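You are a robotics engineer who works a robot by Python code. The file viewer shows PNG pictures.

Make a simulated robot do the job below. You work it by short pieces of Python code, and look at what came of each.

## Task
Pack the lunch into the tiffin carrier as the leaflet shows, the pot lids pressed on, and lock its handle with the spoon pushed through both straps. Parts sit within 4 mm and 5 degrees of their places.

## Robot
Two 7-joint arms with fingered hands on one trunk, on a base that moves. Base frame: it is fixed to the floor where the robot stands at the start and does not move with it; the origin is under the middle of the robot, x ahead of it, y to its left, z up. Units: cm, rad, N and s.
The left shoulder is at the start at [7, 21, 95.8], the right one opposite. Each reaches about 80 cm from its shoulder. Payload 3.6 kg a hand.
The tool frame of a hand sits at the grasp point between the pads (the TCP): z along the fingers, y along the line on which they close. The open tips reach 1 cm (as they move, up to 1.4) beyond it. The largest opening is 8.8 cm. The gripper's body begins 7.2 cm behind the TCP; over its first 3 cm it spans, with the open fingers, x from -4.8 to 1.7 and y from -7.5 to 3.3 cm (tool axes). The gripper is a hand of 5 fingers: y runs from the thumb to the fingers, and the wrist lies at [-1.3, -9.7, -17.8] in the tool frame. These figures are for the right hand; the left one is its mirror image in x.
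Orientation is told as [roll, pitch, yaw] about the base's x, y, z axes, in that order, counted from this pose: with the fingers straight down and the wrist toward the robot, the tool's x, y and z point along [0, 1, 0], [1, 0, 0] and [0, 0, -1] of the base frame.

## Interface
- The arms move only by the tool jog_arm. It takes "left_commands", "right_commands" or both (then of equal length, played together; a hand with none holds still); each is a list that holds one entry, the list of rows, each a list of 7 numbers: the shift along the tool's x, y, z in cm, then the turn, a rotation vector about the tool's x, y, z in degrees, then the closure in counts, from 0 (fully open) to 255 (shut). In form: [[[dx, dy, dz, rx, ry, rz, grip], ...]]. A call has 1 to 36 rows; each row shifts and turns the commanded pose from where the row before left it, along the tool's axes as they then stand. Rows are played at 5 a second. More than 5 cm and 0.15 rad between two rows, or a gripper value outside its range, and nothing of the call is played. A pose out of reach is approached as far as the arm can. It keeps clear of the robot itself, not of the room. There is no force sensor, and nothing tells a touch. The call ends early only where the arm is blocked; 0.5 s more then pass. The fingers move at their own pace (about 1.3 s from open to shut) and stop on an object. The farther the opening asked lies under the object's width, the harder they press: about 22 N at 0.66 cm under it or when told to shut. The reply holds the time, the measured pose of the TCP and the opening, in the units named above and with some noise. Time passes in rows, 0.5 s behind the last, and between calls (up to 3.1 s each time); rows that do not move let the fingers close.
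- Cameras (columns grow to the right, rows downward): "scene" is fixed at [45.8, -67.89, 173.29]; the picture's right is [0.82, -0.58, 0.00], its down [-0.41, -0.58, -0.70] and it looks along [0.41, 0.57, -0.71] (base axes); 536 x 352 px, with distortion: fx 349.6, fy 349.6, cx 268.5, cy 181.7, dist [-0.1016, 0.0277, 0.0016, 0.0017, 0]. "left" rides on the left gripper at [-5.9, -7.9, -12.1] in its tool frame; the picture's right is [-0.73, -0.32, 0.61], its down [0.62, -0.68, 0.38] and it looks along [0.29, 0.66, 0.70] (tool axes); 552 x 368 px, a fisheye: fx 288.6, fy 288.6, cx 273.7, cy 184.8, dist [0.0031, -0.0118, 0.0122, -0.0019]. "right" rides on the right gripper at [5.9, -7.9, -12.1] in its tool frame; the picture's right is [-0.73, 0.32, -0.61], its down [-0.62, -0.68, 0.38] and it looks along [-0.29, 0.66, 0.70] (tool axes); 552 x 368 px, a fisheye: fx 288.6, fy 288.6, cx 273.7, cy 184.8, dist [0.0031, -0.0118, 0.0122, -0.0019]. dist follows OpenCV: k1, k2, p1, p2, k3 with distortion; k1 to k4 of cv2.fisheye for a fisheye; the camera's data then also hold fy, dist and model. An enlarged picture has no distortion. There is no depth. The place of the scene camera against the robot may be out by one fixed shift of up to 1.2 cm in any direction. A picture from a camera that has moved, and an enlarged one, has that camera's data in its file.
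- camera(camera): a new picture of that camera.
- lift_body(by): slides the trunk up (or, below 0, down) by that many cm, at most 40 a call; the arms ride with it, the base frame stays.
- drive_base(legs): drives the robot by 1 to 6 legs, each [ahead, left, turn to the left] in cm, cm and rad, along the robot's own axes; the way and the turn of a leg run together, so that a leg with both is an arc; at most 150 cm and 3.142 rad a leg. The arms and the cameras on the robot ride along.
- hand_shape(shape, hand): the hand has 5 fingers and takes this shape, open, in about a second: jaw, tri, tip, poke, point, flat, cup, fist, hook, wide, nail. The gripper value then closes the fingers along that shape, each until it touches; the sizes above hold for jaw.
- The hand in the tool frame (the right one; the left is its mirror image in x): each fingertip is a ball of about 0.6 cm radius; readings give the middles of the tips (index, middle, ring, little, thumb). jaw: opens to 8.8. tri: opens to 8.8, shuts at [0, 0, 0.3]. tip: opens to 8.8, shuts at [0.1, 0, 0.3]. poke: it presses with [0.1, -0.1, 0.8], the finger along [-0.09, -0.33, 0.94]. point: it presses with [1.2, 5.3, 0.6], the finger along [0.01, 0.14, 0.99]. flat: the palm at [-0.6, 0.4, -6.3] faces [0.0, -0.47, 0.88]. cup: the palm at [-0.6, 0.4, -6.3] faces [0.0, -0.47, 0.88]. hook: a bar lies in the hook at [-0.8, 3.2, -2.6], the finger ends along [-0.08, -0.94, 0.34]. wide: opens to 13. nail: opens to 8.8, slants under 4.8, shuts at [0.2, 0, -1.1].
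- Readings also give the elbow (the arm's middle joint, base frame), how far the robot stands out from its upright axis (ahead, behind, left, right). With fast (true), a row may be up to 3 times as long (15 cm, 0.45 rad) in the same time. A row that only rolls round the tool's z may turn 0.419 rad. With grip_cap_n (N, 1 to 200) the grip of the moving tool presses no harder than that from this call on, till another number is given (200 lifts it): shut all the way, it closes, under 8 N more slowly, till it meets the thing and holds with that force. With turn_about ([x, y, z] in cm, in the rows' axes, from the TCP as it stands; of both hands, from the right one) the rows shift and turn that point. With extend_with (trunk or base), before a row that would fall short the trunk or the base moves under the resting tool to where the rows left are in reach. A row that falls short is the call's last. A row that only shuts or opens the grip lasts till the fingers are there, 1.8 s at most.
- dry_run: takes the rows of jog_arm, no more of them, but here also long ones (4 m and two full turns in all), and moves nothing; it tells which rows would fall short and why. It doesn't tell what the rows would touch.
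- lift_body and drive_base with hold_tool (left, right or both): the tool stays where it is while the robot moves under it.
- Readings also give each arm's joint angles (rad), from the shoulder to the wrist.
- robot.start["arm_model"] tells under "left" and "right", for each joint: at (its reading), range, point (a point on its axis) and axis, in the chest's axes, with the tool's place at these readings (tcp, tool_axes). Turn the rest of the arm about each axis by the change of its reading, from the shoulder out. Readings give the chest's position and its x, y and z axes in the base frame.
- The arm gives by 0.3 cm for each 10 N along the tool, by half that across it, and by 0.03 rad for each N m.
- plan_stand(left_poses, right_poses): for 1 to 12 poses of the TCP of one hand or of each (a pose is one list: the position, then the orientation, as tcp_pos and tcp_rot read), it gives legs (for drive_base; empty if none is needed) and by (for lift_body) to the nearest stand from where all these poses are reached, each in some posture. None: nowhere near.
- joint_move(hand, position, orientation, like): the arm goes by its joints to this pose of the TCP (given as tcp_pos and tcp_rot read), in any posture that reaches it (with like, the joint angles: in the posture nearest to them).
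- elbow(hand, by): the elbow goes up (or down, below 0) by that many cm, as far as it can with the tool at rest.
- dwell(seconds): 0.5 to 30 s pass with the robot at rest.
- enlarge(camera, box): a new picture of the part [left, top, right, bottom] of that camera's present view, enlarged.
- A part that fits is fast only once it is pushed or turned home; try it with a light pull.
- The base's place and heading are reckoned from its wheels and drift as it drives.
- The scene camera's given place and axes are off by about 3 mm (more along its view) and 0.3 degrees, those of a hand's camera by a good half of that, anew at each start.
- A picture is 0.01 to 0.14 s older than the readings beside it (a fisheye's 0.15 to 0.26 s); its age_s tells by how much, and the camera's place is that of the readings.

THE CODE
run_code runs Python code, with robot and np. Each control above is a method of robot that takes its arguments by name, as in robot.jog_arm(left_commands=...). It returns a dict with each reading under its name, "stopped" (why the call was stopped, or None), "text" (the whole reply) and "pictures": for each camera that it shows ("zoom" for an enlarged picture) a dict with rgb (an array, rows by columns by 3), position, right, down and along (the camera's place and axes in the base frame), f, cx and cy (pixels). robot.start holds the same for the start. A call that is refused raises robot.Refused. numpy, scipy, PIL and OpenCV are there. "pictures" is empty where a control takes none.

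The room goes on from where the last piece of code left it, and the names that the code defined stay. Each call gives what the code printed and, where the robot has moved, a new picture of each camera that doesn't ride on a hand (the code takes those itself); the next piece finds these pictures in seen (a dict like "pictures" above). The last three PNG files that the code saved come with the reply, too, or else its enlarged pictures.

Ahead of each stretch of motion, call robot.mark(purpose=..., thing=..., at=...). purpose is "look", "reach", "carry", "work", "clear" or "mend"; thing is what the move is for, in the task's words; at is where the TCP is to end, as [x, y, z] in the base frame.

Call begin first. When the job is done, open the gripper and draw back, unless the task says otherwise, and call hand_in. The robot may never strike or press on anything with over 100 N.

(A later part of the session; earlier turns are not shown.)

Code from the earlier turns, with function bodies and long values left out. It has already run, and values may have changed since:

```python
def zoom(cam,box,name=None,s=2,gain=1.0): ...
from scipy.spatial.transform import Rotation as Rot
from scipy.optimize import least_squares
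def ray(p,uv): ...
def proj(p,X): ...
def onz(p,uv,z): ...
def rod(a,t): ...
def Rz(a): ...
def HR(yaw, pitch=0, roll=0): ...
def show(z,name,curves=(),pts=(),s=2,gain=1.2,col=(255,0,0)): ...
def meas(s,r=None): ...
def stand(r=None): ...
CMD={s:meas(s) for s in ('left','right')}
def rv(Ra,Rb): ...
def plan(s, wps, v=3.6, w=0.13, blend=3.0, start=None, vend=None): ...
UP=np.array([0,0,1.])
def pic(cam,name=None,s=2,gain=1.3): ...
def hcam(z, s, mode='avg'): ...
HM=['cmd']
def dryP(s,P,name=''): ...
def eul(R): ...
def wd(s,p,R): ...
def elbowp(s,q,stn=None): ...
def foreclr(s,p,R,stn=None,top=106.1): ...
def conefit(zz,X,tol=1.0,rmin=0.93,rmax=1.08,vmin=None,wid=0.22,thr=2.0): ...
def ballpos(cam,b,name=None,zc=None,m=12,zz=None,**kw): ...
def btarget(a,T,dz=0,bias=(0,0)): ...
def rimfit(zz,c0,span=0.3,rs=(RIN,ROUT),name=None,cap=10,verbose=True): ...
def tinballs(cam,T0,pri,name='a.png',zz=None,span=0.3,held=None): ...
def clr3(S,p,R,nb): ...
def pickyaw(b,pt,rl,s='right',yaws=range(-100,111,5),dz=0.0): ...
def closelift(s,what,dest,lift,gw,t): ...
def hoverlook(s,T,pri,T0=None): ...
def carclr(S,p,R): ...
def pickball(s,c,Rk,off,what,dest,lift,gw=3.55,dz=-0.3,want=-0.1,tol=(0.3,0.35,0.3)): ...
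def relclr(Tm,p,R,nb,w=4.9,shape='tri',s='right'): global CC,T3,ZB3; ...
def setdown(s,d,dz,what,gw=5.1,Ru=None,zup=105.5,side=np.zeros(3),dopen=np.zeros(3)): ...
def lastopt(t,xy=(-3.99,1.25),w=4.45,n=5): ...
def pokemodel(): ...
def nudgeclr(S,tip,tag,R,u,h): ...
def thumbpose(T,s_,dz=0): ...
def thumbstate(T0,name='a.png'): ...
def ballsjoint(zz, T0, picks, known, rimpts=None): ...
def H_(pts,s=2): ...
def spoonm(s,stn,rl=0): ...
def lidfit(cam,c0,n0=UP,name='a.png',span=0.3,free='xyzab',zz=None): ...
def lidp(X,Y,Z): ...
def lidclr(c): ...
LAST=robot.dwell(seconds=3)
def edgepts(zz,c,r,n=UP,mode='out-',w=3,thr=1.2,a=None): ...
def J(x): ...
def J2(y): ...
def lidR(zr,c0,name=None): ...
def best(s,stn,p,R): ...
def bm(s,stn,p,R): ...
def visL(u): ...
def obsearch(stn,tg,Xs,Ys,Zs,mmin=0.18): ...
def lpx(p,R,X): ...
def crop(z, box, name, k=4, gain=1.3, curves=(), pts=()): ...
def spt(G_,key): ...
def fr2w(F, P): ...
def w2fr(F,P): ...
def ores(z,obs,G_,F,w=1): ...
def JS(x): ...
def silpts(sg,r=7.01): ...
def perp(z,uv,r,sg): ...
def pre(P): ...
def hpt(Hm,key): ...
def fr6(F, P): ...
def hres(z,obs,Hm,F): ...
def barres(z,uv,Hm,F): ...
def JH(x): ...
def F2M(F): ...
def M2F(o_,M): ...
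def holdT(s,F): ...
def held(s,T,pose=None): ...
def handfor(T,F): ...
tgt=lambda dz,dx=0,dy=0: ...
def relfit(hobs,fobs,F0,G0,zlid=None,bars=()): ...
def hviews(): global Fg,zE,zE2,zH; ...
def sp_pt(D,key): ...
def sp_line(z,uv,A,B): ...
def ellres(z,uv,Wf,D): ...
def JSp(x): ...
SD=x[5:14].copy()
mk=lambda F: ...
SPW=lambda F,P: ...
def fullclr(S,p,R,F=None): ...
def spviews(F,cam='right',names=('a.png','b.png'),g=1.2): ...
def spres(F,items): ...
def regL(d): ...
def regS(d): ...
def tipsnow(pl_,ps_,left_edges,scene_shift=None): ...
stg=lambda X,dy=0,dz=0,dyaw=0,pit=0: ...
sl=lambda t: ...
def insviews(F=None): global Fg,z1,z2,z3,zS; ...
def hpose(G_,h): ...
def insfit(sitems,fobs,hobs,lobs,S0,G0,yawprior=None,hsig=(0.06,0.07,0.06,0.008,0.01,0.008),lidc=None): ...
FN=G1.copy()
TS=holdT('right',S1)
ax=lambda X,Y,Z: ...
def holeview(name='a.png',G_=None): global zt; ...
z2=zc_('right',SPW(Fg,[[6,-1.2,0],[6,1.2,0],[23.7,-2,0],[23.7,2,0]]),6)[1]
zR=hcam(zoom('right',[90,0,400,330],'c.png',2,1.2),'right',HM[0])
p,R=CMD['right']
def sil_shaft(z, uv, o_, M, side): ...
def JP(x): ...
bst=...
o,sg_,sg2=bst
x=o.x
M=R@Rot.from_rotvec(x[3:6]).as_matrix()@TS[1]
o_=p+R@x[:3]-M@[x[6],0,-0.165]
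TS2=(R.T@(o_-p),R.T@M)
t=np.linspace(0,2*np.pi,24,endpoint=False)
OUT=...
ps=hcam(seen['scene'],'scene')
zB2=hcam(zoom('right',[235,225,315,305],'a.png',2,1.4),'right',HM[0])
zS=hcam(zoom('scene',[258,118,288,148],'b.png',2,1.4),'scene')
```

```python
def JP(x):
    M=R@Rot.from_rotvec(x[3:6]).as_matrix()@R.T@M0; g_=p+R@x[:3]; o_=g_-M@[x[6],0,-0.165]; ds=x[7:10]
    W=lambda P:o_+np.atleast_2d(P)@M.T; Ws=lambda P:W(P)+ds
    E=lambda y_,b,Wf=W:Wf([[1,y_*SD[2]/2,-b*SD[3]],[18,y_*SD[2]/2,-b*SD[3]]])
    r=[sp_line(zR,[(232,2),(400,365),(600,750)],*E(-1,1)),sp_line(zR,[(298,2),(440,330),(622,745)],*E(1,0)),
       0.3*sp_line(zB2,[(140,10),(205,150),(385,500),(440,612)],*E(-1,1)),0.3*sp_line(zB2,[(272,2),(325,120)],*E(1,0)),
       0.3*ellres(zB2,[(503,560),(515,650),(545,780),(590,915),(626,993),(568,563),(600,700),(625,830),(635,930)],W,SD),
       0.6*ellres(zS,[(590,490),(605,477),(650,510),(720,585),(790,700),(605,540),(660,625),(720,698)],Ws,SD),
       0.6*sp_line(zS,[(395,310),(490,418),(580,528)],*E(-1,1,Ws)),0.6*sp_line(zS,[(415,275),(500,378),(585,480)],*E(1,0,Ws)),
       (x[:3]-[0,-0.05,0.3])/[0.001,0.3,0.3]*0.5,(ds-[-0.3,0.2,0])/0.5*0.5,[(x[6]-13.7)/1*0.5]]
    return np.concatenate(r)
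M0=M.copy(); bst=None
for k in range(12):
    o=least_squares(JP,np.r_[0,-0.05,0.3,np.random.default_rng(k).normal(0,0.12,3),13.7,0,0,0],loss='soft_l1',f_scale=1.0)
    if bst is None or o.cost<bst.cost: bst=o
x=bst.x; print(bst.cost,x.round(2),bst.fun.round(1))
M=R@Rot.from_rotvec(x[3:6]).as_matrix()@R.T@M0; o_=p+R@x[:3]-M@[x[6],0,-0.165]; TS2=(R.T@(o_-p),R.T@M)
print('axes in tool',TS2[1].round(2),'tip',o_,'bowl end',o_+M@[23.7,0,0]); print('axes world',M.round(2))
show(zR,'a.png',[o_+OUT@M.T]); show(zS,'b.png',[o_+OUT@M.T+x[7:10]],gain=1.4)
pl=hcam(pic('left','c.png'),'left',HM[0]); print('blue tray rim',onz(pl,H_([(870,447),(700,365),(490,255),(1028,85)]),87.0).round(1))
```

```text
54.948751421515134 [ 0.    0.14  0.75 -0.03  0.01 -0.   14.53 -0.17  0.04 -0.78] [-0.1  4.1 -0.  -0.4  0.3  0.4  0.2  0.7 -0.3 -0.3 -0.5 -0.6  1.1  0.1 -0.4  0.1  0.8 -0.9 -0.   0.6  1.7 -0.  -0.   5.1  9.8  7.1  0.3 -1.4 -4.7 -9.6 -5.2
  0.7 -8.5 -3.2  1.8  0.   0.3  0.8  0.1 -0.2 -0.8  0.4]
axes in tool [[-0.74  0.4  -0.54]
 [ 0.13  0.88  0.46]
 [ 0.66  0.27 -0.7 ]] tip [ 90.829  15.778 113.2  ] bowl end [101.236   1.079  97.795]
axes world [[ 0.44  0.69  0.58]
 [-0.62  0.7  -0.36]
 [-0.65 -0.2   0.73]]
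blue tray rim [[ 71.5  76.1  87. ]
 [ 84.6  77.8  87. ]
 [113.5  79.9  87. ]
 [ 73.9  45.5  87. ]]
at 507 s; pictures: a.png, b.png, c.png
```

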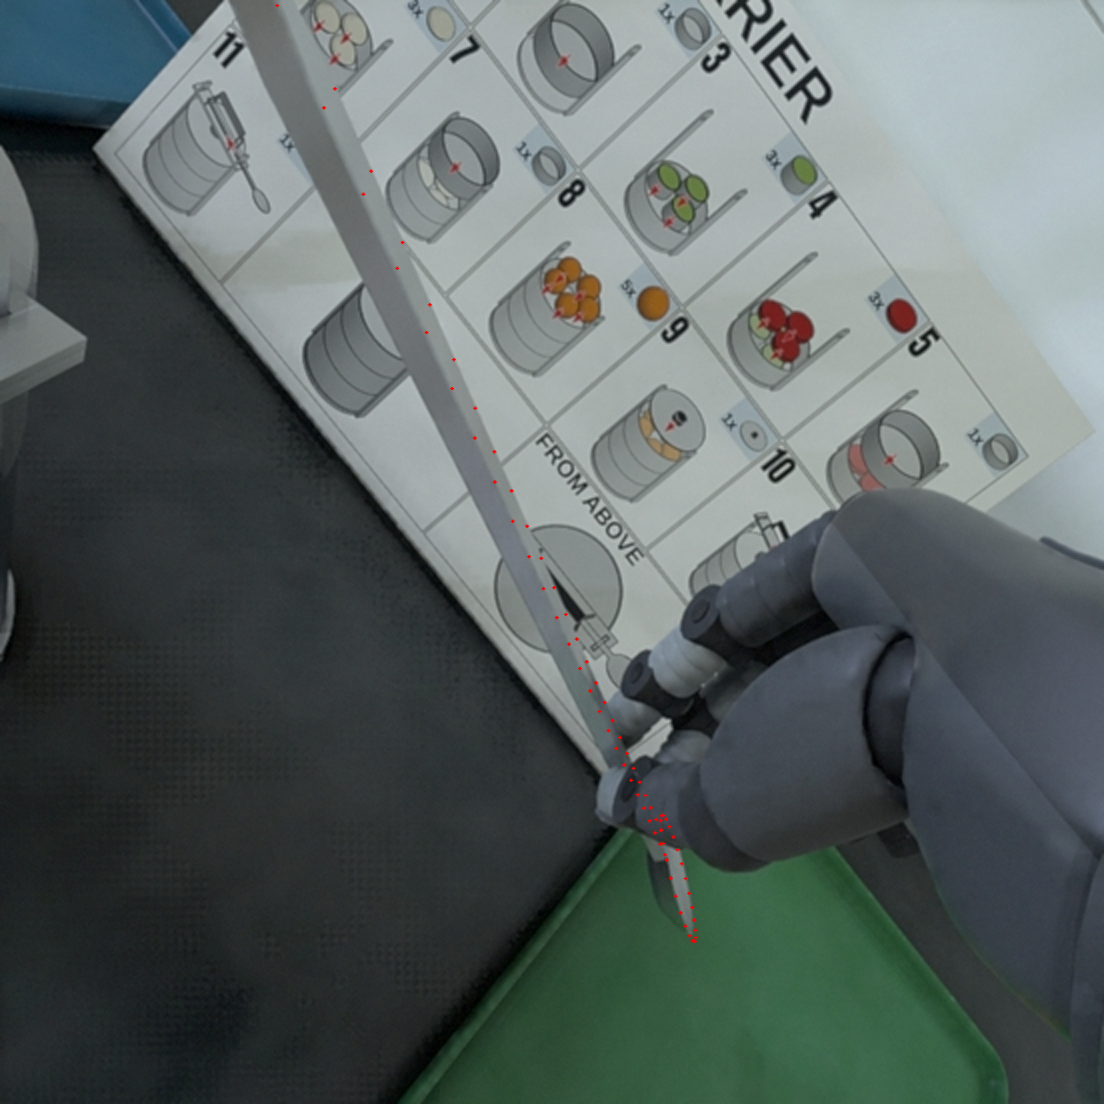

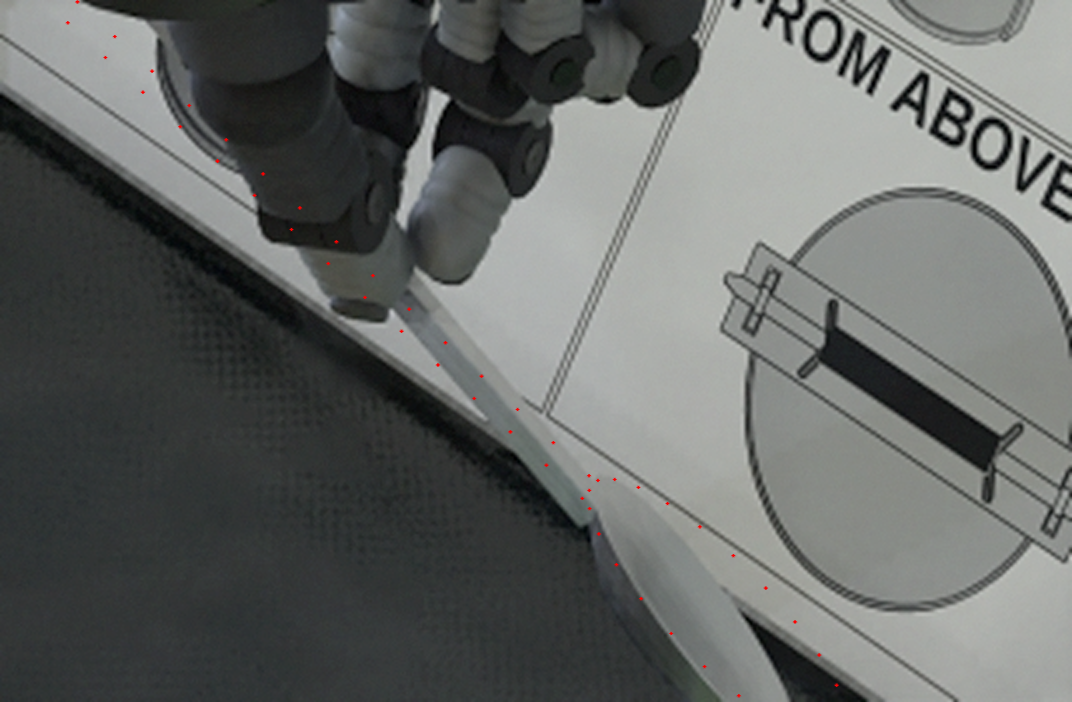

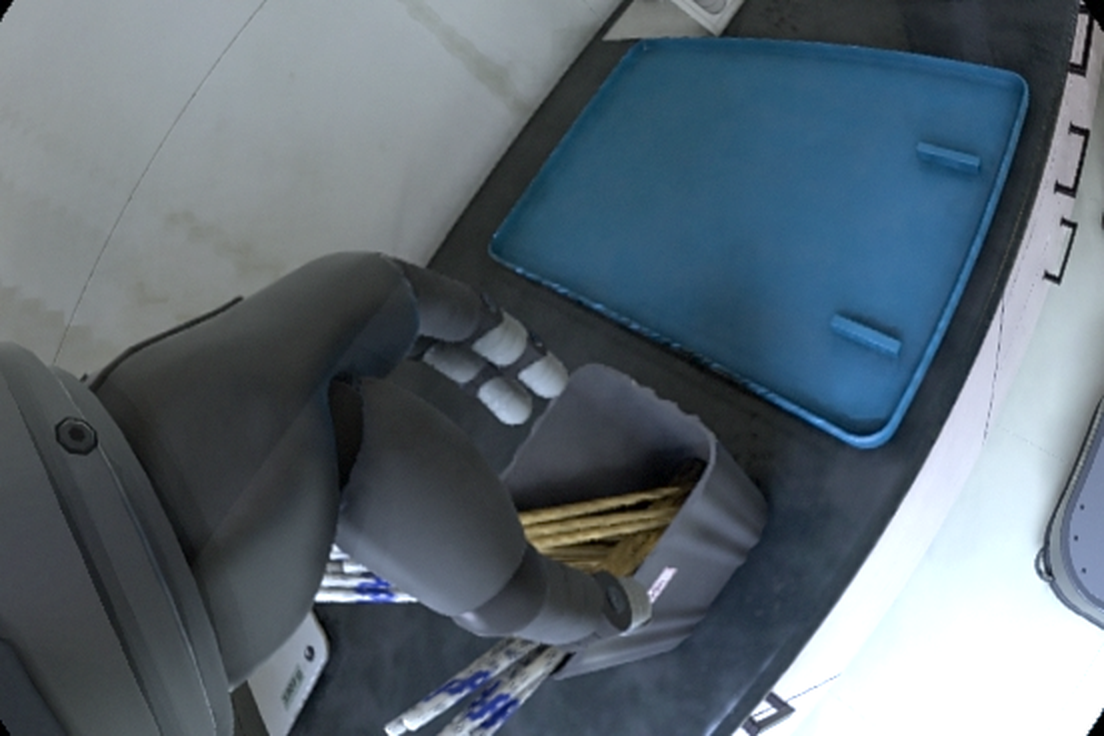

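```python
nR=np.cross(ray(zR,H_((265,2))),ray(zR,H_((611,748)))); nS=np.cross(ray(zS,H_((405,292))),ray(zS,H_((583,504))))
u=np.cross(nR,nS); u/=np.linalg.norm(u); u*=np.sign(-u[2]); print('axis',u,'planes angle',np.degrees(np.arccos(abs(nR@nS)/np.linalg.norm(nR)/np.linalg.norm(nS))))
res=[]
for roll in range(0,360,20):
    y0=np.cross(UP,u); y0/=np.linalg.norm(y0); z0=np.cross(u,y0); M0=np.c_[u,y0,z0]@rod([1,0,0],np.radians(roll))
    o=least_squares(JP,np.r_[0,-0.05,0.3,0,0,0,13.7,0,0,0],loss='soft_l1',f_scale=1.0); res.append((o.cost,roll,o,M0))
res.sort(key=lambda a:a[0]); print([(round(a[0],1),a[1]) for a in res[:6]])
_,_,o,M0=res[0]; x=o.x; print(x.round(2),o.fun.round(1))
M=R@Rot.from_rotvec(x[3:6]).as_matrix()@R.T@M0; o_=p+R@x[:3]-M@[x[6],0,-0.165]; TS2=(R.T@(o_-p),R.T@M)
print('axes in tool',TS2[1].round(2),'tip',o_,'bowl end',o_+M@[23.7,0,0]); print('axes world',M.round(2))
show(zR,'a.png',[o_+OUT@M.T]); show(zS,'b.png',[o_+OUT@M.T+x[7:10]],gain=1.4)
```

```text
axis [ 0.016 -0.962 -0.274] planes angle 11.177643323696266
[(np.float64(54.9), 280), (np.float64(54.9), 240), (np.float64(54.9), 0), (np.float64(54.9), 340), (np.float64(54.9), 320), (np.float64(54.9), 20)]
[ 0.    0.14  0.75 -1.01  0.32  0.02 14.53 -0.17  0.04 -0.78] [-0.1  4.1 -0.  -0.4  0.3  0.4  0.2  0.7 -0.3 -0.3 -0.5 -0.6  1.1  0.1 -0.4  0.1  0.8 -0.9 -0.   0.6  1.7 -0.  -0.   5.1  9.8  7.1  0.3 -1.4 -4.7 -9.6 -5.2
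  0.7 -8.5 -3.2  1.8  0.   0.3  0.8  0.1 -0.2 -0.8  0.4]
axes in tool [[-0.74  0.4  -0.54]
 [ 0.13  0.88  0.46]
 [ 0.66  0.27 -0.7 ]] tip [ 90.829  15.778 113.2  ] bowl end [101.236   1.079  97.795]
axes world [[ 0.44  0.69  0.58]
 [-0.62  0.7  -0.36]
 [-0.65 -0.2   0.73]]
at 507 s; pictures: a.png, b.png
```

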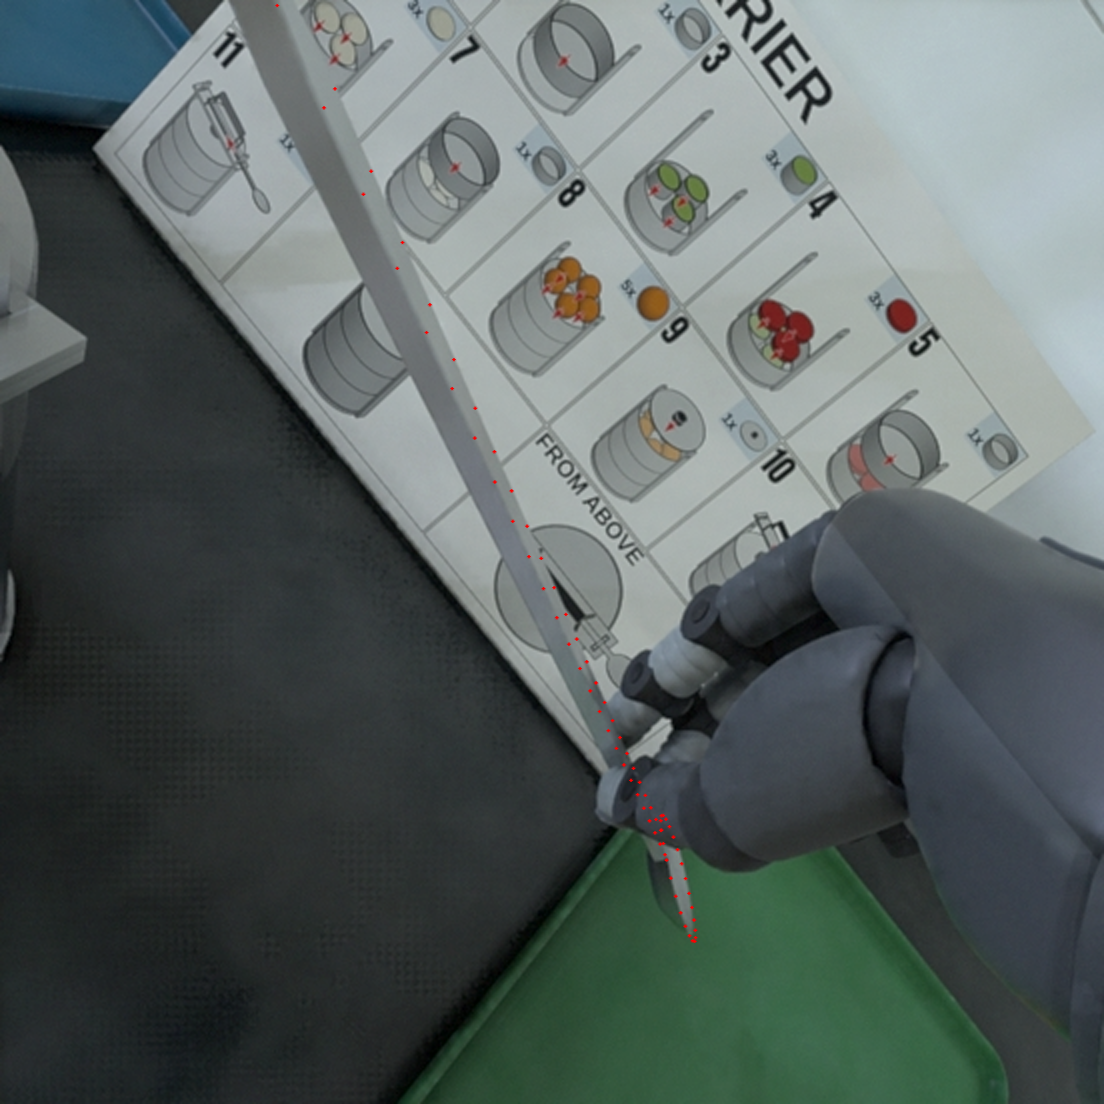

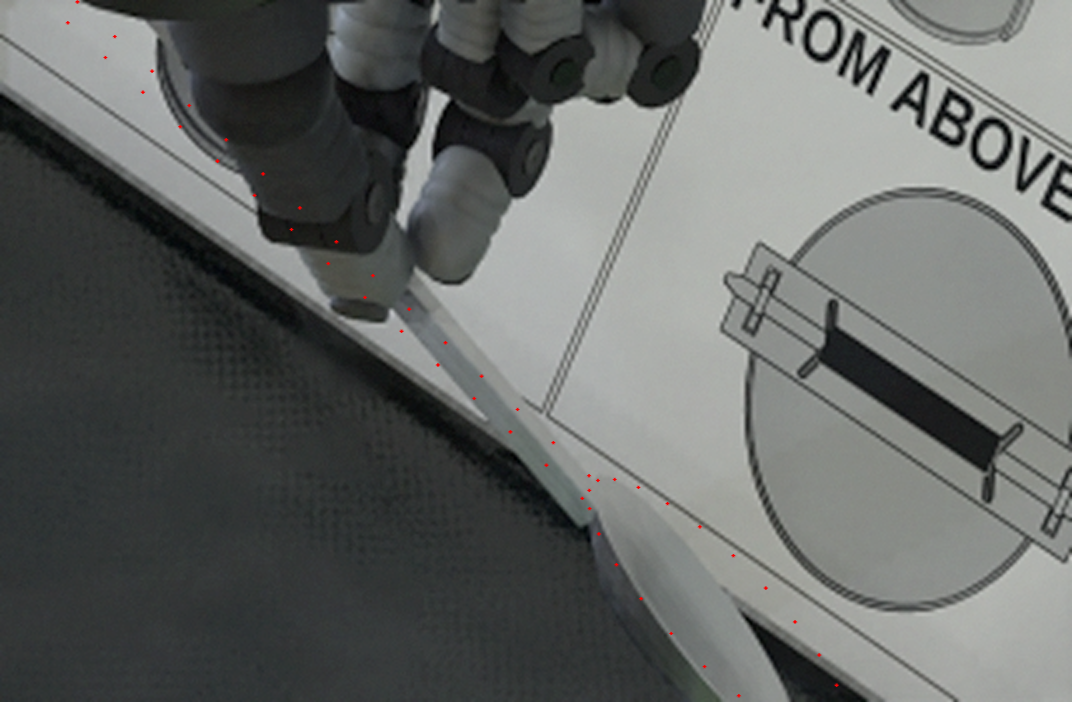

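```python
zs=pic('scene','a.png')
zr=pic('right','b.png')
zl=pic('left','c.png')
```

```text
at 507 s; pictures: a.png, b.png, c.png
```

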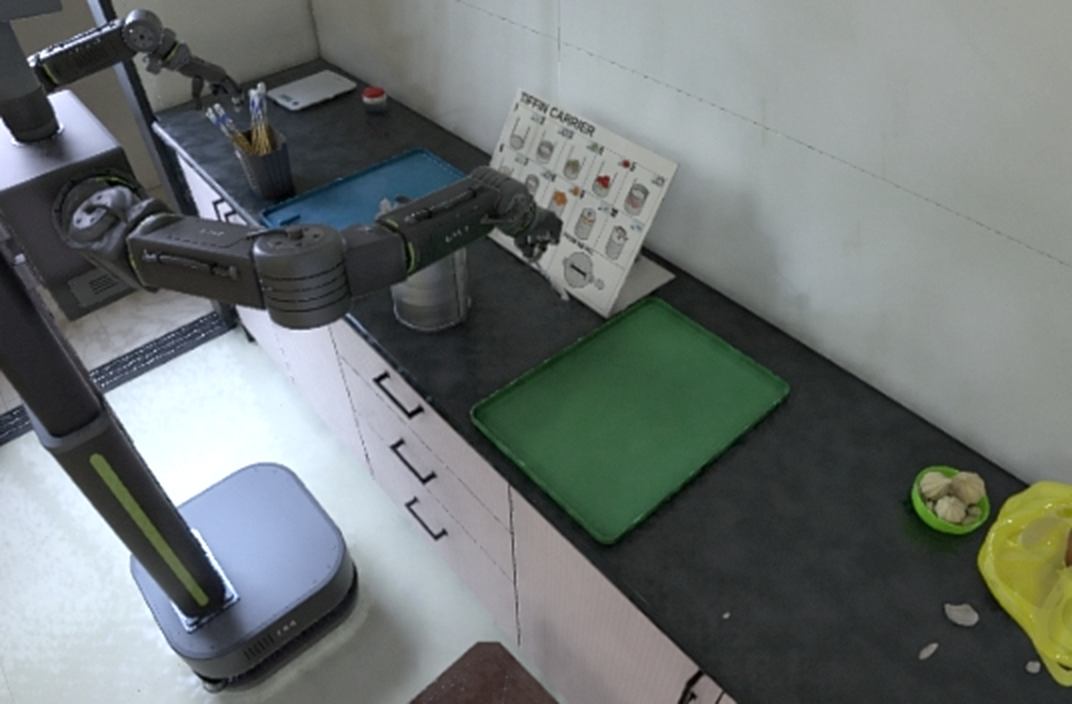

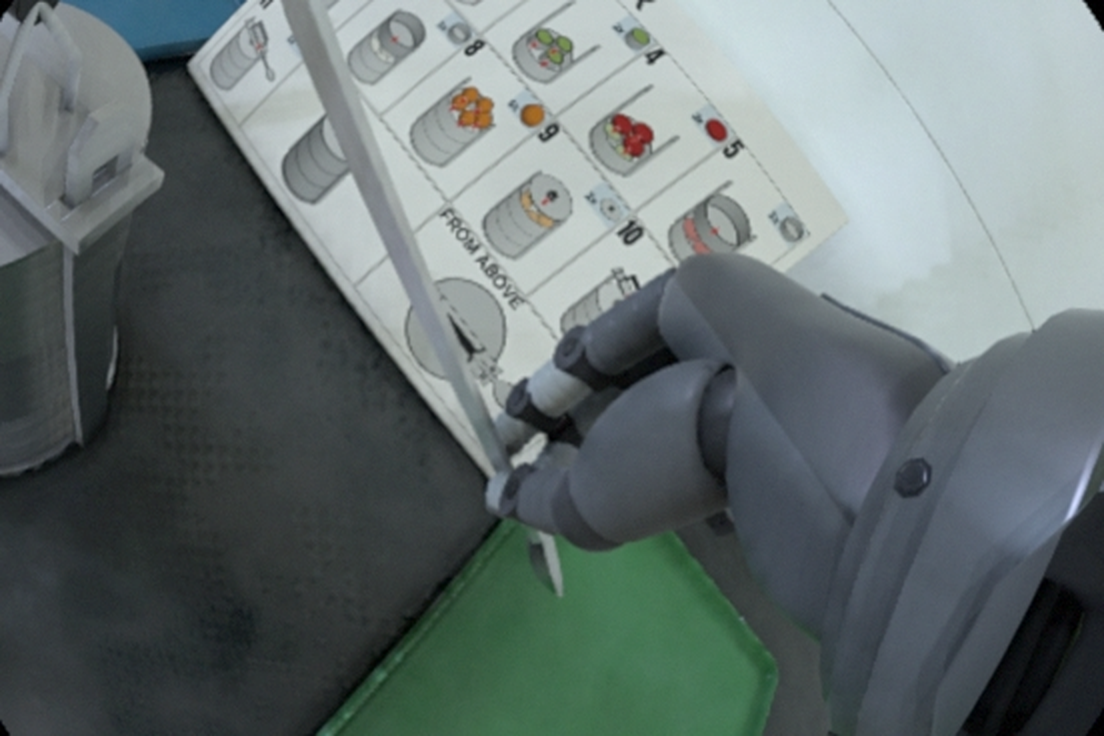

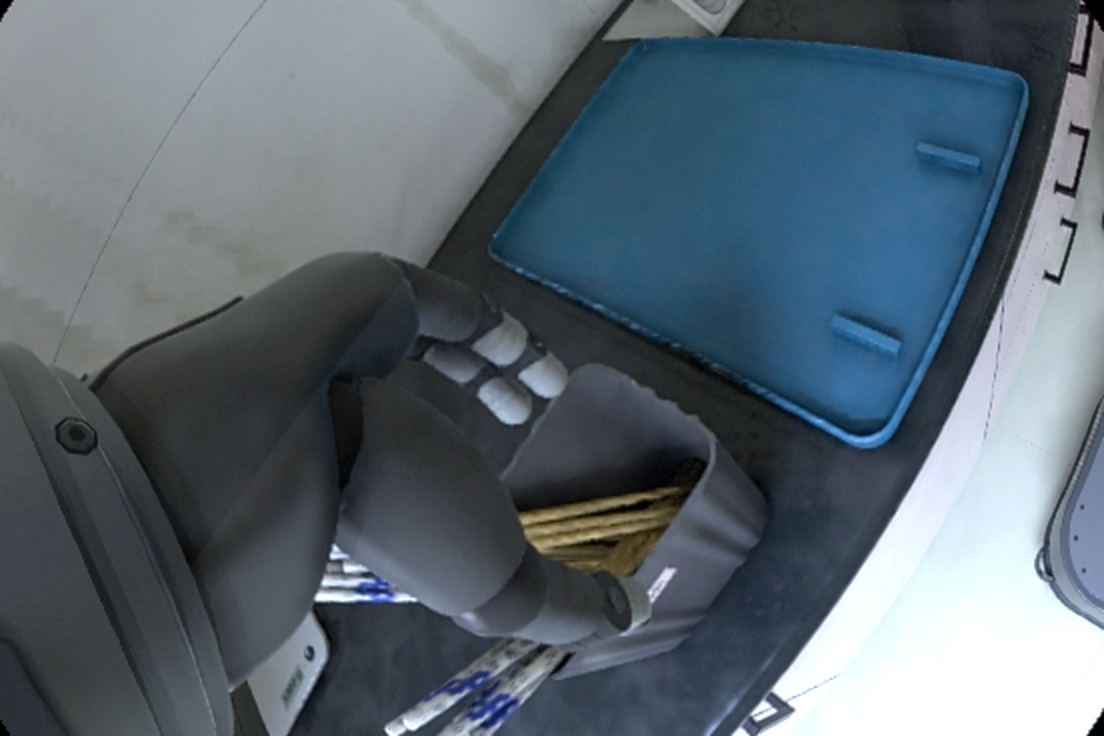

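```python
print(stand(), meas('right'))
z1=zoom('scene',[235,90,325,160],'a.png',gain=1.5)
z2=zoom('right',[220,200,330,310],'b.png',gain=1.5)
z3=zoom('right',[100,0,300,200],'c.png',gain=1.3)
print(z1['rgb'].shape,z2['rgb'].shape,z3['rgb'].shape)
print({k:v for k,v in LAST.items() if k not in('text','pictures')})
```

```text
[34.5, 42.39, np.float64(0.10780810018646883), 122.33] (array([ 96.96,   6.61, 104.48]), array([[-0.369,  0.927,  0.072],
       [ 0.929,  0.368,  0.031],
       [ 0.002,  0.078, -0.997]]))
(351, 536, 3) (552, 552, 3) (552, 552, 3)
{'stopped': None, 'clock': 507.2, 'left_tcp_pos': [71.62, 84.48, 108.01], 'left_tcp_rot': [-0.002, 0.001, -0.303], 'left_grip_width': 6.0, 'left_shape': 'tri', 'left_fingertips': [[-0.73, 3.62, 0.44], [0.65, 3.53, 0.23], [2.13, -0.58, -4.57], [3.0, -0.59, -5.21], [0.01, -3.71, 0.3]], 'left_joint angles': [2.295, 1.742, -2.096, 2.126, 1.573, -1.143, 0.003], 'left_elbow': [34.86, 94.45, 119.51], 'right_tcp_pos': [96.96, 6.61, 104.48], 'right_tcp_rot': [0.002, -0.078, 0.378], 'right_grip_width': 0.0, 'right_shape': 'tri', 'right_fingertips': [[0.82, 0.56, 0.39], [-0.86, 0.23, 0.18], [-2.05, -0.4, -5.46], [-3.06, -0.5, -5.93], [-0.14, -0.6, 0.26]], 'right_joint angles': [1.939, 1.239, -2.084, 1.475, 1.787, -0.696, -0.119], 'right_elbow': [58.46, -4.45, 125.36], "right joints allow a turn about the tool's z of": [1.92, -1.047], 'trunk travel left (down, up)': [-75.7, 18.3], 'robot x, y, heading': [34.27, 42.26, 0.109], 'stands out': [62.4, 26.7, 58.1, 55.6], 'chest position': [34.5, 42.39, 122.33], 'chest axes': [[0.9942, 0.1076, -0.002], [-0.1076, 0.9942, 0.0001], [0.002, 0.0001, 1.0]]}
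at 507 s; pictures: a.png, b.png, c.png
```

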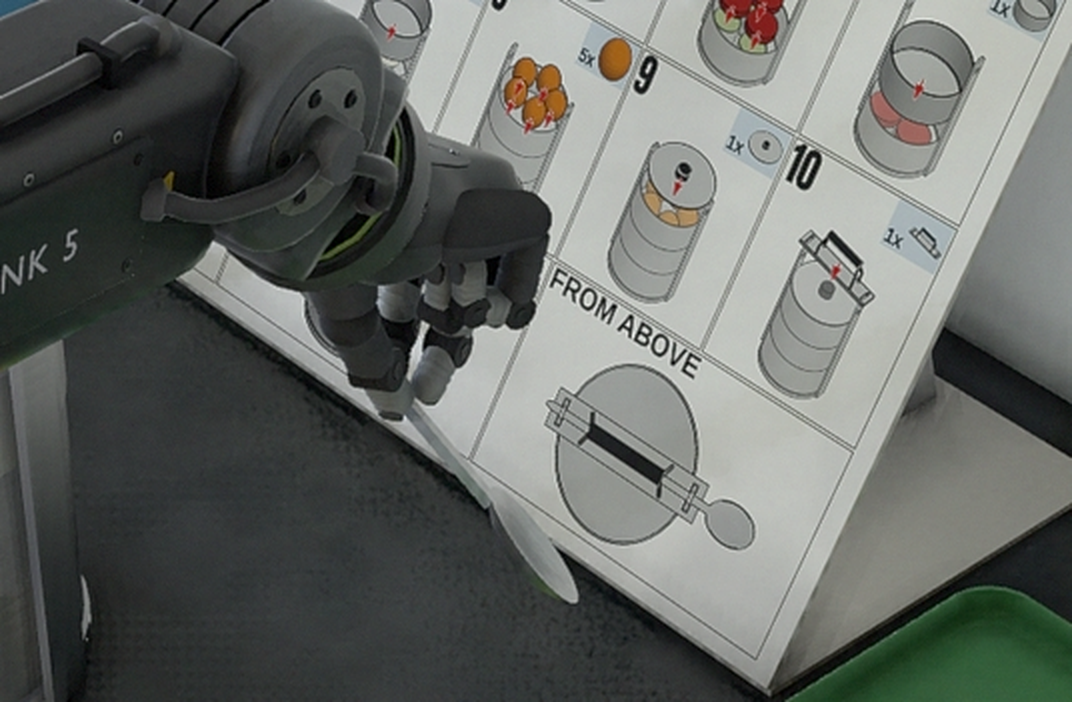

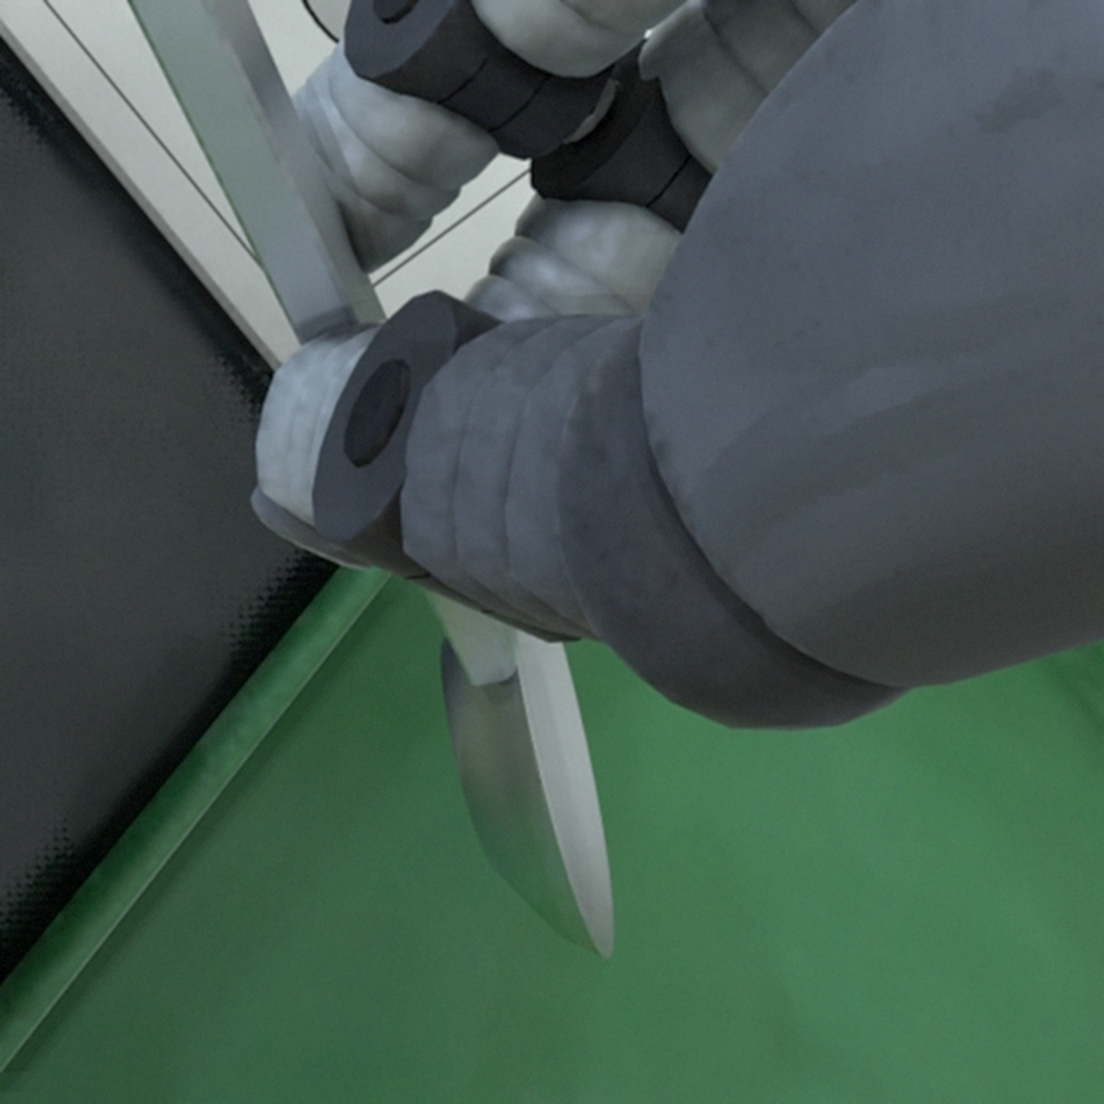

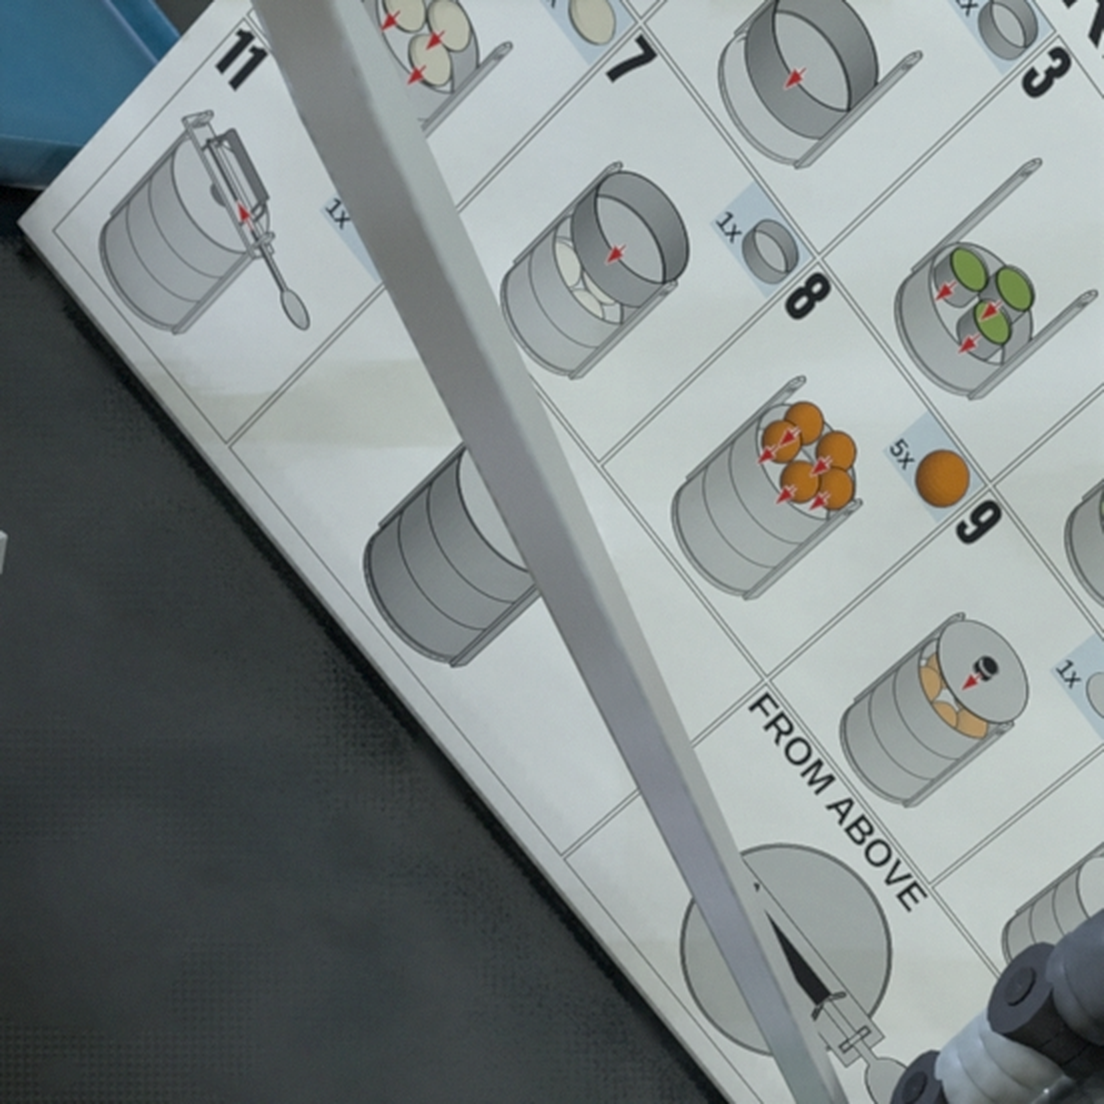

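```python
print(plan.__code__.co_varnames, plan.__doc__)
p0,R0=CMD['right']
print(HR(21.6,4.6,0), HR(0,0,20))
Xs=TS2[1][:,0]
def lay(psi,tilt):
    # hand orientation with spoon azimuth psi and its tilt lessened by tilt
    d=R0@Xs
    h=np.array([d[0],d[1],0]);h/=np.linalg.norm(h)
    a=np.cross(h,UP)
    R=rod(a,np.radians(tilt))@R0
    az=np.arctan2(h[0],-h[1])
    return Rz(np.radians(psi)-az)@R
print(Rz(0.1))
for psi in(-15,-25,-35):
  for tilt in (20,28,35):
    R=lay(psi,tilt); d=R@Xs
    h=np.array([np.sin(np.radians(psi)),-np.cos(np.radians(psi)),0])
    pin=np.array([90,-17.5,86.6])
    print(psi,tilt,np.round(d,2),'cam',np.round(pin+R@np.array([5.9,-7.9,-12.1]),1),'wr',np.round(pin+R@np.array([-1.3,-9.7,-17.8]),1),bm('right',stand(),pin,R),wd('right',pin,R),'| regrasp',bm('right',stand(),pin+3*h,HR(psi)),wd('right',pin+3*h,HR(psi)), np.round(pin-14*h,1),np.round(pin+9.7*h,1))
```

```text
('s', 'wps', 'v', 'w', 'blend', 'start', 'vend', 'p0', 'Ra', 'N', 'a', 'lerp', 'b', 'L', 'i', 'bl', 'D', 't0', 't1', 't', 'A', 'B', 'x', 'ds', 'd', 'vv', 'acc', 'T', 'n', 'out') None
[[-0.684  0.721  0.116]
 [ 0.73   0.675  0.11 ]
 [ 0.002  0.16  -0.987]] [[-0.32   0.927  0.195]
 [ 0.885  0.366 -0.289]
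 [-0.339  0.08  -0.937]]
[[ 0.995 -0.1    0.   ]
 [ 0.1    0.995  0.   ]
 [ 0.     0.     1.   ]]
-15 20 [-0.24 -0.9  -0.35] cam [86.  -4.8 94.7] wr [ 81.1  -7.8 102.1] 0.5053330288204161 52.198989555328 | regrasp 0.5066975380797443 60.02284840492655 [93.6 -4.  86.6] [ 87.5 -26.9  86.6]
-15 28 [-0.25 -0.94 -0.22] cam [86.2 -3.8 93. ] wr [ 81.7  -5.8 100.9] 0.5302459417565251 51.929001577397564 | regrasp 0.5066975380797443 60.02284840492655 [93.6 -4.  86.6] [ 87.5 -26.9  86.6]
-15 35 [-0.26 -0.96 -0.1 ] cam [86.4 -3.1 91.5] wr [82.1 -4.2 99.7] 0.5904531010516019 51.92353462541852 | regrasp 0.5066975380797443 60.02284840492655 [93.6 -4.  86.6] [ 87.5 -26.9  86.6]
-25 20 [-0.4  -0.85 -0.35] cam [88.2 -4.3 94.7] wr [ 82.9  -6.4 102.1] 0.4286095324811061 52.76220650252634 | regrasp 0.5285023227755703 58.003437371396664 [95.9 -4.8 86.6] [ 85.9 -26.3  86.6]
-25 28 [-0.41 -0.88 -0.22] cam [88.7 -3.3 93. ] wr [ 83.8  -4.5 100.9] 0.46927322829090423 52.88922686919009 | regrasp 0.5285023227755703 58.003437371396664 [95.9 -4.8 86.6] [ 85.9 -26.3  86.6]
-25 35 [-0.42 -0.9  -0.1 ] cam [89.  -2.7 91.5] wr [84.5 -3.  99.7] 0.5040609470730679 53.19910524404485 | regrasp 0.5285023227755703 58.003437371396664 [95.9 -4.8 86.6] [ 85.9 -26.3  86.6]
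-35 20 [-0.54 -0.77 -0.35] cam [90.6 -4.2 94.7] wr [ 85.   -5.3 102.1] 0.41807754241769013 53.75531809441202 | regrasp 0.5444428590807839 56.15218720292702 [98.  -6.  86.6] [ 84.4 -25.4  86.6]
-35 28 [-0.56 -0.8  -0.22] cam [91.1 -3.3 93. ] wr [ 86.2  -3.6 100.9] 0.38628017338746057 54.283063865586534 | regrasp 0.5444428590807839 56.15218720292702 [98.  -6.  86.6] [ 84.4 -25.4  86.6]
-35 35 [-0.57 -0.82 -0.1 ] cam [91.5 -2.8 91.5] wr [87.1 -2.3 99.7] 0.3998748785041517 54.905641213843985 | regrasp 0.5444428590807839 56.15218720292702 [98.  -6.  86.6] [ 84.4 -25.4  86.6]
at 507 s; pictures: none, as the robot has not moved
```

```python
D0_=np.array([[0,1,0],[1,0,0],[0,0,-1.]])
def RR(yaw,pitch=0,roll=0):
    return Rz(np.radians(yaw))@rod(np.array([0,1.,0]),-np.radians(pitch))@rod(np.array([1.,0,0]),np.radians(roll))@D0_
print(np.round(RR(21.6,4.6),3))
psi=-22
RL=lay(psi,30)
h=np.array([np.sin(np.radians(psi)),-np.cos(np.radians(psi)),0])
PIN=np.array([90.3,-19,86.6])
print('tip',PIN-14*h,'end',PIN+9.7*h,bm('right',stand(),PIN,RL),wd('right',PIN,RL),bm('right',stand(),PIN+3*h,RR(psi)),wd('right',PIN+3*h,RR(psi)))
Rm=rod(rv(R0,RL)/np.linalg.norm(rv(R0,RL)),0.5*np.linalg.norm(rv(R0,RL)))@R0
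print(rv(R0,RL), eul(RL))
try:
    P=plan('right',[(PIN+[0,0,7.5],RL,255)],v=2.0,w=0.07)
    print(len(P),P[0])
except Exception as e: print('err',e)
```

```text
[[-0.368  0.927  0.075]
 [ 0.93   0.367  0.03 ]
 [ 0.     0.08  -0.997]]
tip [95.544 -6.019 86.6  ] end [ 86.666 -27.994  86.6  ] 0.537747111814209 53.59206646627208 0.5365819932487788 57.92535523277082
[ 0.139 -0.604  0.931] [-0.4403463633975112, -0.2930994756227012, -0.9340085885353545]
17 (array([ 96.686,   5.821, 104.   ]), array([[-0.334,  0.939,  0.077],
       [ 0.942,  0.334,  0.009],
       [-0.017,  0.075, -0.997]]), np.float64(255.0))
at 507 s; pictures: none, as the robot has not moved
```

```python
for q in P[::2]:
    p,R,g=q
    tip=p+R@TS2[0]; end=tip+R@Xs*23.7
    cam=p+R@np.array([5.9,-7.9,-12.1]); wr=p+R@np.array([-1.3,-9.7,-17.8])
    dd=lambda x: round(np.linalg.norm(x[:2]-FN[:2]),1)
    print(np.round(p,1),'tip',np.round(tip,1),dd(tip),'end',np.round(end,1),'cam',np.round(cam,1),dd(cam),'wr',dd(wr),round(wr[2],1),np.round(foreclr('right',p,R),1))
dryP('right',P,'lay')
```

```text
Traceback (most recent call last):
  File "code365", line 7, in <module>
    print(np.round(p,1),'tip',np.round(tip,1),dd(tip),'end',np.round(end,1),'cam',np.round(cam,1),dd(cam),'wr',dd(wr),round(wr[2],1),np.round(foreclr('right',p,R),1))
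                                                                                                                                     ~~~~~~~~^^^^^^^^^^^^^^^^^^^^^^^^
numpy._core._exceptions._UFuncNoLoopError: ufunc 'multiply' did not contain a loop with signature matching types (dtype('<U22'), dtype('float64')) -> None
at 507 s; pictures: none, as the robot has not moved
```

```python
for q in P[::2]:
    p,R,g=q
    tip=p+R@TS2[0]; end=tip+R@Xs*23.7
    cam=p+R@np.array([5.9,-7.9,-12.1]); wr=p+R@np.array([-1.3,-9.7,-17.8])
    dd=lambda x: round(np.linalg.norm(x[:2]-FN[:2]),1)
    print(np.round(p,1),'tip',np.round(tip,1),dd(tip),'end',np.round(end,1),'cam',np.round(cam,1),dd(cam),'wr',dd(wr),round(wr[2],1),foreclr('right',p,R))
dryP('right',P,'lay')
```

```text
[ 96.7   5.8 104. ] tip [ 90.9  15.2 112.6] 11.7 end [100.8  -0.1  97.5] cam [ 86.4   8.6 115.4] 17.9 wr 25.3 121.0 ['45B+ m0.05 f23.3 z109', '45B- m0.07 f23.3 z109', '59B- m0.23 f23.5 z113', '75B- m0.40 f23.5 z117', '90B- m0.58 f23.5 z122', '105A- m0.04 f23.5 z126', '105B- m0.34 f23.5 z126', '119A+ m0.03 f23.5 z131', '119A- m0.32 f23.5 z131', '135A+ m0.33 f23.5 z134', '135A- m0.35 f23.5 z134', '150A+ m0.18 f23.5 z137', '165A+ m0.01 f23.5 z139', '165A- m0.01 f23.5 z139']
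[ 95.9   2.6 102.7] tip [ 91.2  13.2 110.6] 13.7 end [99.3 -4.2 96.7] cam [ 85.9   7.4 113.8] 19.2 wr 26.2 119.9 ['45B- m0.07 f23.6 z108', '59B- m0.23 f23.6 z112', '75B- m0.40 f23.6 z116', '90B- m0.58 f23.6 z121', '105A+ m0.02 f23.6 z126', '105A- m0.07 f23.6 z126', '105B+ m0.02 f23.6 z126', '105B- m0.29 f23.6 z126', '119A- m0.36 f23.6 z130', '135A- m0.38 f23.6 z134', '150A+ m0.21 f23.6 z137', '165A+ m0.03 f23.6 z139', '165A- m0.03 f23.6 z139']
[ 95.   -0.6 101.4] tip [ 91.7  11.  108.6] 16.0 end [97.6 -8.2 96. ] cam [ 85.7   6.1 112. ] 20.5 wr 27.1 118.6 ['45B- m0.09 f23.7 z107', '59B- m0.23 f23.7 z111', '75B+ m0.04 f23.7 z116', '75B- m0.39 f23.7 z116', '90B+ m0.14 f23.7 z120', '90B- m0.56 f23.7 z120', '105A+ m0.07 f23.7 z125', '105A- m0.07 f23.7 z125', '105B+ m0.22 f23.7 z125', '105B- m0.27 f23.7 z125', '119A+ m0.29 f23.7 z130', '119A- m0.38 f23.7 z130', '135A+ m0.32 f23.7 z134', '135A- m0.41 f23.7 z134', '150A+ m0.16 f23.7 z137', '150A- m0.23 f23.7 z137', '165A+ m0.06 f23.7 z139', '165A- m0.06 f23.7 z139']
[ 94.2  -3.8 100.2] tip [ 92.3   8.6 106.5] 18.5 end [ 95.8 -12.   95.2] cam [ 85.7   4.7 110.1] 21.9 wr 27.9 117.1 ['45B- m0.10 f23.8 z106', '59B+ m0.00 f23.8 z110', '59B- m0.23 f23.8 z110', '75B+ m0.14 f23.8 z115', '75B- m0.37 f23.8 z115', '90B+ m0.27 f23.8 z120', '90B- m0.52 f23.8 z120', '105A+ m0.03 f23.8 z125', '105A- m0.03 f23.8 z125', '105B+ m0.29 f23.8 z125', '105B- m0.29 f23.8 z125', '119A+ m0.37 f23.8 z129', '119A- m0.37 f23.8 z129', '135A+ m0.44 f23.8 z133', '135A- m0.44 f23.8 z133', '150A+ m0.26 f23.8 z136', '150A- m0.26 f23.8 z136', '165A- m0.09 f23.8 z138']
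[93.4 -7.  98.9] tip [ 92.9   5.9 104.3] 21.3 end [ 94.  -15.7  94.5] cam [ 86.    3.1 108.2] 23.5 wr 28.7 115.5 ['-45B+ m0.06 f12.3 z106', '-45B- m0.06 f12.3 z106', '29B- m0.04 f23.9 z103', '45B- m0.12 f23.9 z106', '59B+ m0.08 f23.9 z109', '59B- m0.22 f23.9 z109', '75B+ m0.24 f23.9 z114', '75B- m0.34 f23.9 z114', '90B+ m0.40 f23.9 z119', '90B- m0.48 f23.9 z119', '105B+ m0.36 f23.9 z124', '105B- m0.36 f23.9 z124', '119A+ m0.33 f23.9 z128', '119A- m0.33 f23.9 z128', '135A+ m0.42 f23.9 z132', '135A- m0.42 f23.9 z132', '150A+ m0.29 f23.9 z135', '150A- m0.29 f23.9 z135', '165A+ m0.12 f23.9 z137', '165A- m0.12 f23.9 z137']
[ 92.6 -10.2  97.6] tip [ 93.7   3.  102.1] 24.3 end [ 92.2 -19.2  93.8] cam [ 86.4   1.3 106.1] 25.2 wr 29.6 113.7 ['-45B+ m0.18 f12.5 z105', '-45B- m0.20 f12.5 z105', '-29B+ m0.05 f14.9 z102', '-29B- m0.13 f14.9 z102', '-14B- m0.08 f17.9 z100', '0B- m0.05 f20.8 z100', '14B- m0.06 f23.2 z100', '29B- m0.09 f24.1 z102', '45B- m0.14 f24.1 z105', '59B+ m0.16 f24.1 z109', '59B- m0.22 f24.1 z109', '75B+ m0.32 f24.1 z113', '75B- m0.32 f24.1 z113', '90B+ m0.43 f24.1 z118', '90B- m0.43 f24.1 z118', '105B+ m0.49 f24.1 z123', '105B- m0.49 f24.1 z123', '119A+ m0.24 f24.1 z127', '119A- m0.24 f24.1 z127', '135A+ m0.36 f24.1 z131', '135A- m0.36 f24.1 z131', '150A+ m0.32 f24.1 z134', '150A- m0.32 f24.1 z134', '165A+ m0.15 f24.1 z135', '165A- m0.15 f24.1 z135']
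[ 91.7 -13.5  96.3] tip [ 94.4  -0.2 100. ] 27.6 end [ 90.3 -22.5  93.2] cam [ 87.   -0.7 103.9] 27.2 wr 30.6 111.8 ['-45B+ m0.26 f12.9 z104', '-45B- m0.35 f12.9 z104', '-29B+ m0.14 f15.4 z102', '-29B- m0.26 f15.4 z102', '-14B+ m0.02 f18.3 z100', '-14B- m0.20 f18.3 z100', '0B- m0.16 f21.1 z99', '14B- m0.14 f23.4 z100', '29B- m0.14 f24.4 z102', '45B- m0.17 f24.5 z105', '59B+ m0.08 f24.5 z108', '59B- m0.23 f24.5 z108', '75B+ m0.20 f24.5 z112', '75B- m0.30 f24.5 z112', '90B+ m0.30 f24.5 z117', '90B- m0.39 f24.5 z117', '105B+ m0.39 f24.5 z121', '105B- m0.50 f24.5 z121', '119A+ m0.10 f24.5 z126', '119A- m0.10 f24.5 z126', '135A+ m0.26 f24.5 z129', '135A- m0.26 f24.5 z129', '150A+ m0.28 f24.5 z132', '150A- m0.28 f24.5 z132', '165A+ m0.18 f24.5 z134', '165A- m0.18 f24.5 z134', '180A+ m0.02 f24.5 z134', '180A- m0.02 f24.5 z134']
[ 90.9 -16.7  95. ] tip [95.2 -3.6 97.8] 31.1 end [ 88.4 -25.7  92.5] cam [ 87.7  -2.9 101.7] 29.4 wr 31.7 109.7 ['-45B+ m0.36 f13.4 z104', '-45B- m0.48 f13.4 z104', '-29B+ m0.26 f15.9 z102', '-29B- m0.40 f15.9 z102', '-14B+ m0.15 f18.8 z100', '-14B- m0.32 f18.8 z100', '0B+ m0.02 f21.5 z99', '0B- m0.26 f21.5 z99', '14B- m0.22 f23.7 z100', '29B- m0.20 f25.0 z102', '45B- m0.21 f25.1 z104', '59B- m0.23 f25.1 z108', '75B+ m0.07 f25.1 z112', '75B- m0.28 f25.1 z112', '90B+ m0.19 f25.1 z116', '90B- m0.35 f25.1 z116', '105B+ m0.30 f25.1 z120', '105B- m0.43 f25.1 z120', '119B+ m0.09 f25.1 z124', '119B- m0.09 f25.1 z124', '135A+ m0.12 f25.1 z127', '135A- m0.12 f25.1 z127', '150A+ m0.17 f25.1 z130', '150A- m0.17 f25.1 z130', '165A+ m0.16 f25.1 z132', '165A- m0.16 f25.1 z132', '180A+ m0.06 f25.0 z132', '180A- m0.06 f25.0 z132']
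[ 90.3 -19.   94.1] tip [95.7 -6.3 96.3] 33.7 end [ 87.  -27.9  92. ] cam [ 88.3  -4.7 100.1] 31.2 wr 32.6 108.1 ['-45B+ m0.46 f14.0 z104', '-45B- m0.52 f14.0 z104', '-29B+ m0.36 f16.4 z102', '-29B- m0.50 f16.4 z102', '-14B+ m0.19 f19.2 z100', '-14B- m0.41 f19.2 z100', '0B+ m0.02 f21.8 z100', '0B- m0.33 f21.8 z100', '14B- m0.28 f23.9 z100', '29B- m0.24 f25.4 z102', '45B- m0.23 f25.8 z104', '59B- m0.24 f25.8 z107', '75B- m0.27 f25.8 z111', '90B+ m0.11 f25.8 z115', '90B- m0.32 f25.8 z115', '105B+ m0.23 f25.8 z119', '105B- m0.40 f25.8 z119', '119B+ m0.22 f25.8 z123', '119B- m0.22 f25.8 z123', '135A+ m0.00 f25.8 z126', '135A- m0.00 f25.8 z126', '150A+ m0.08 f25.8 z128', '150A- m0.08 f25.8 z128', '165A+ m0.07 f25.7 z130', '165A- m0.07 f25.7 z130', '180A+ m0.03 f25.4 z130', '180A- m0.03 f25.4 z130']
dry lay every row is in reach
at 507 s; pictures: scene
```

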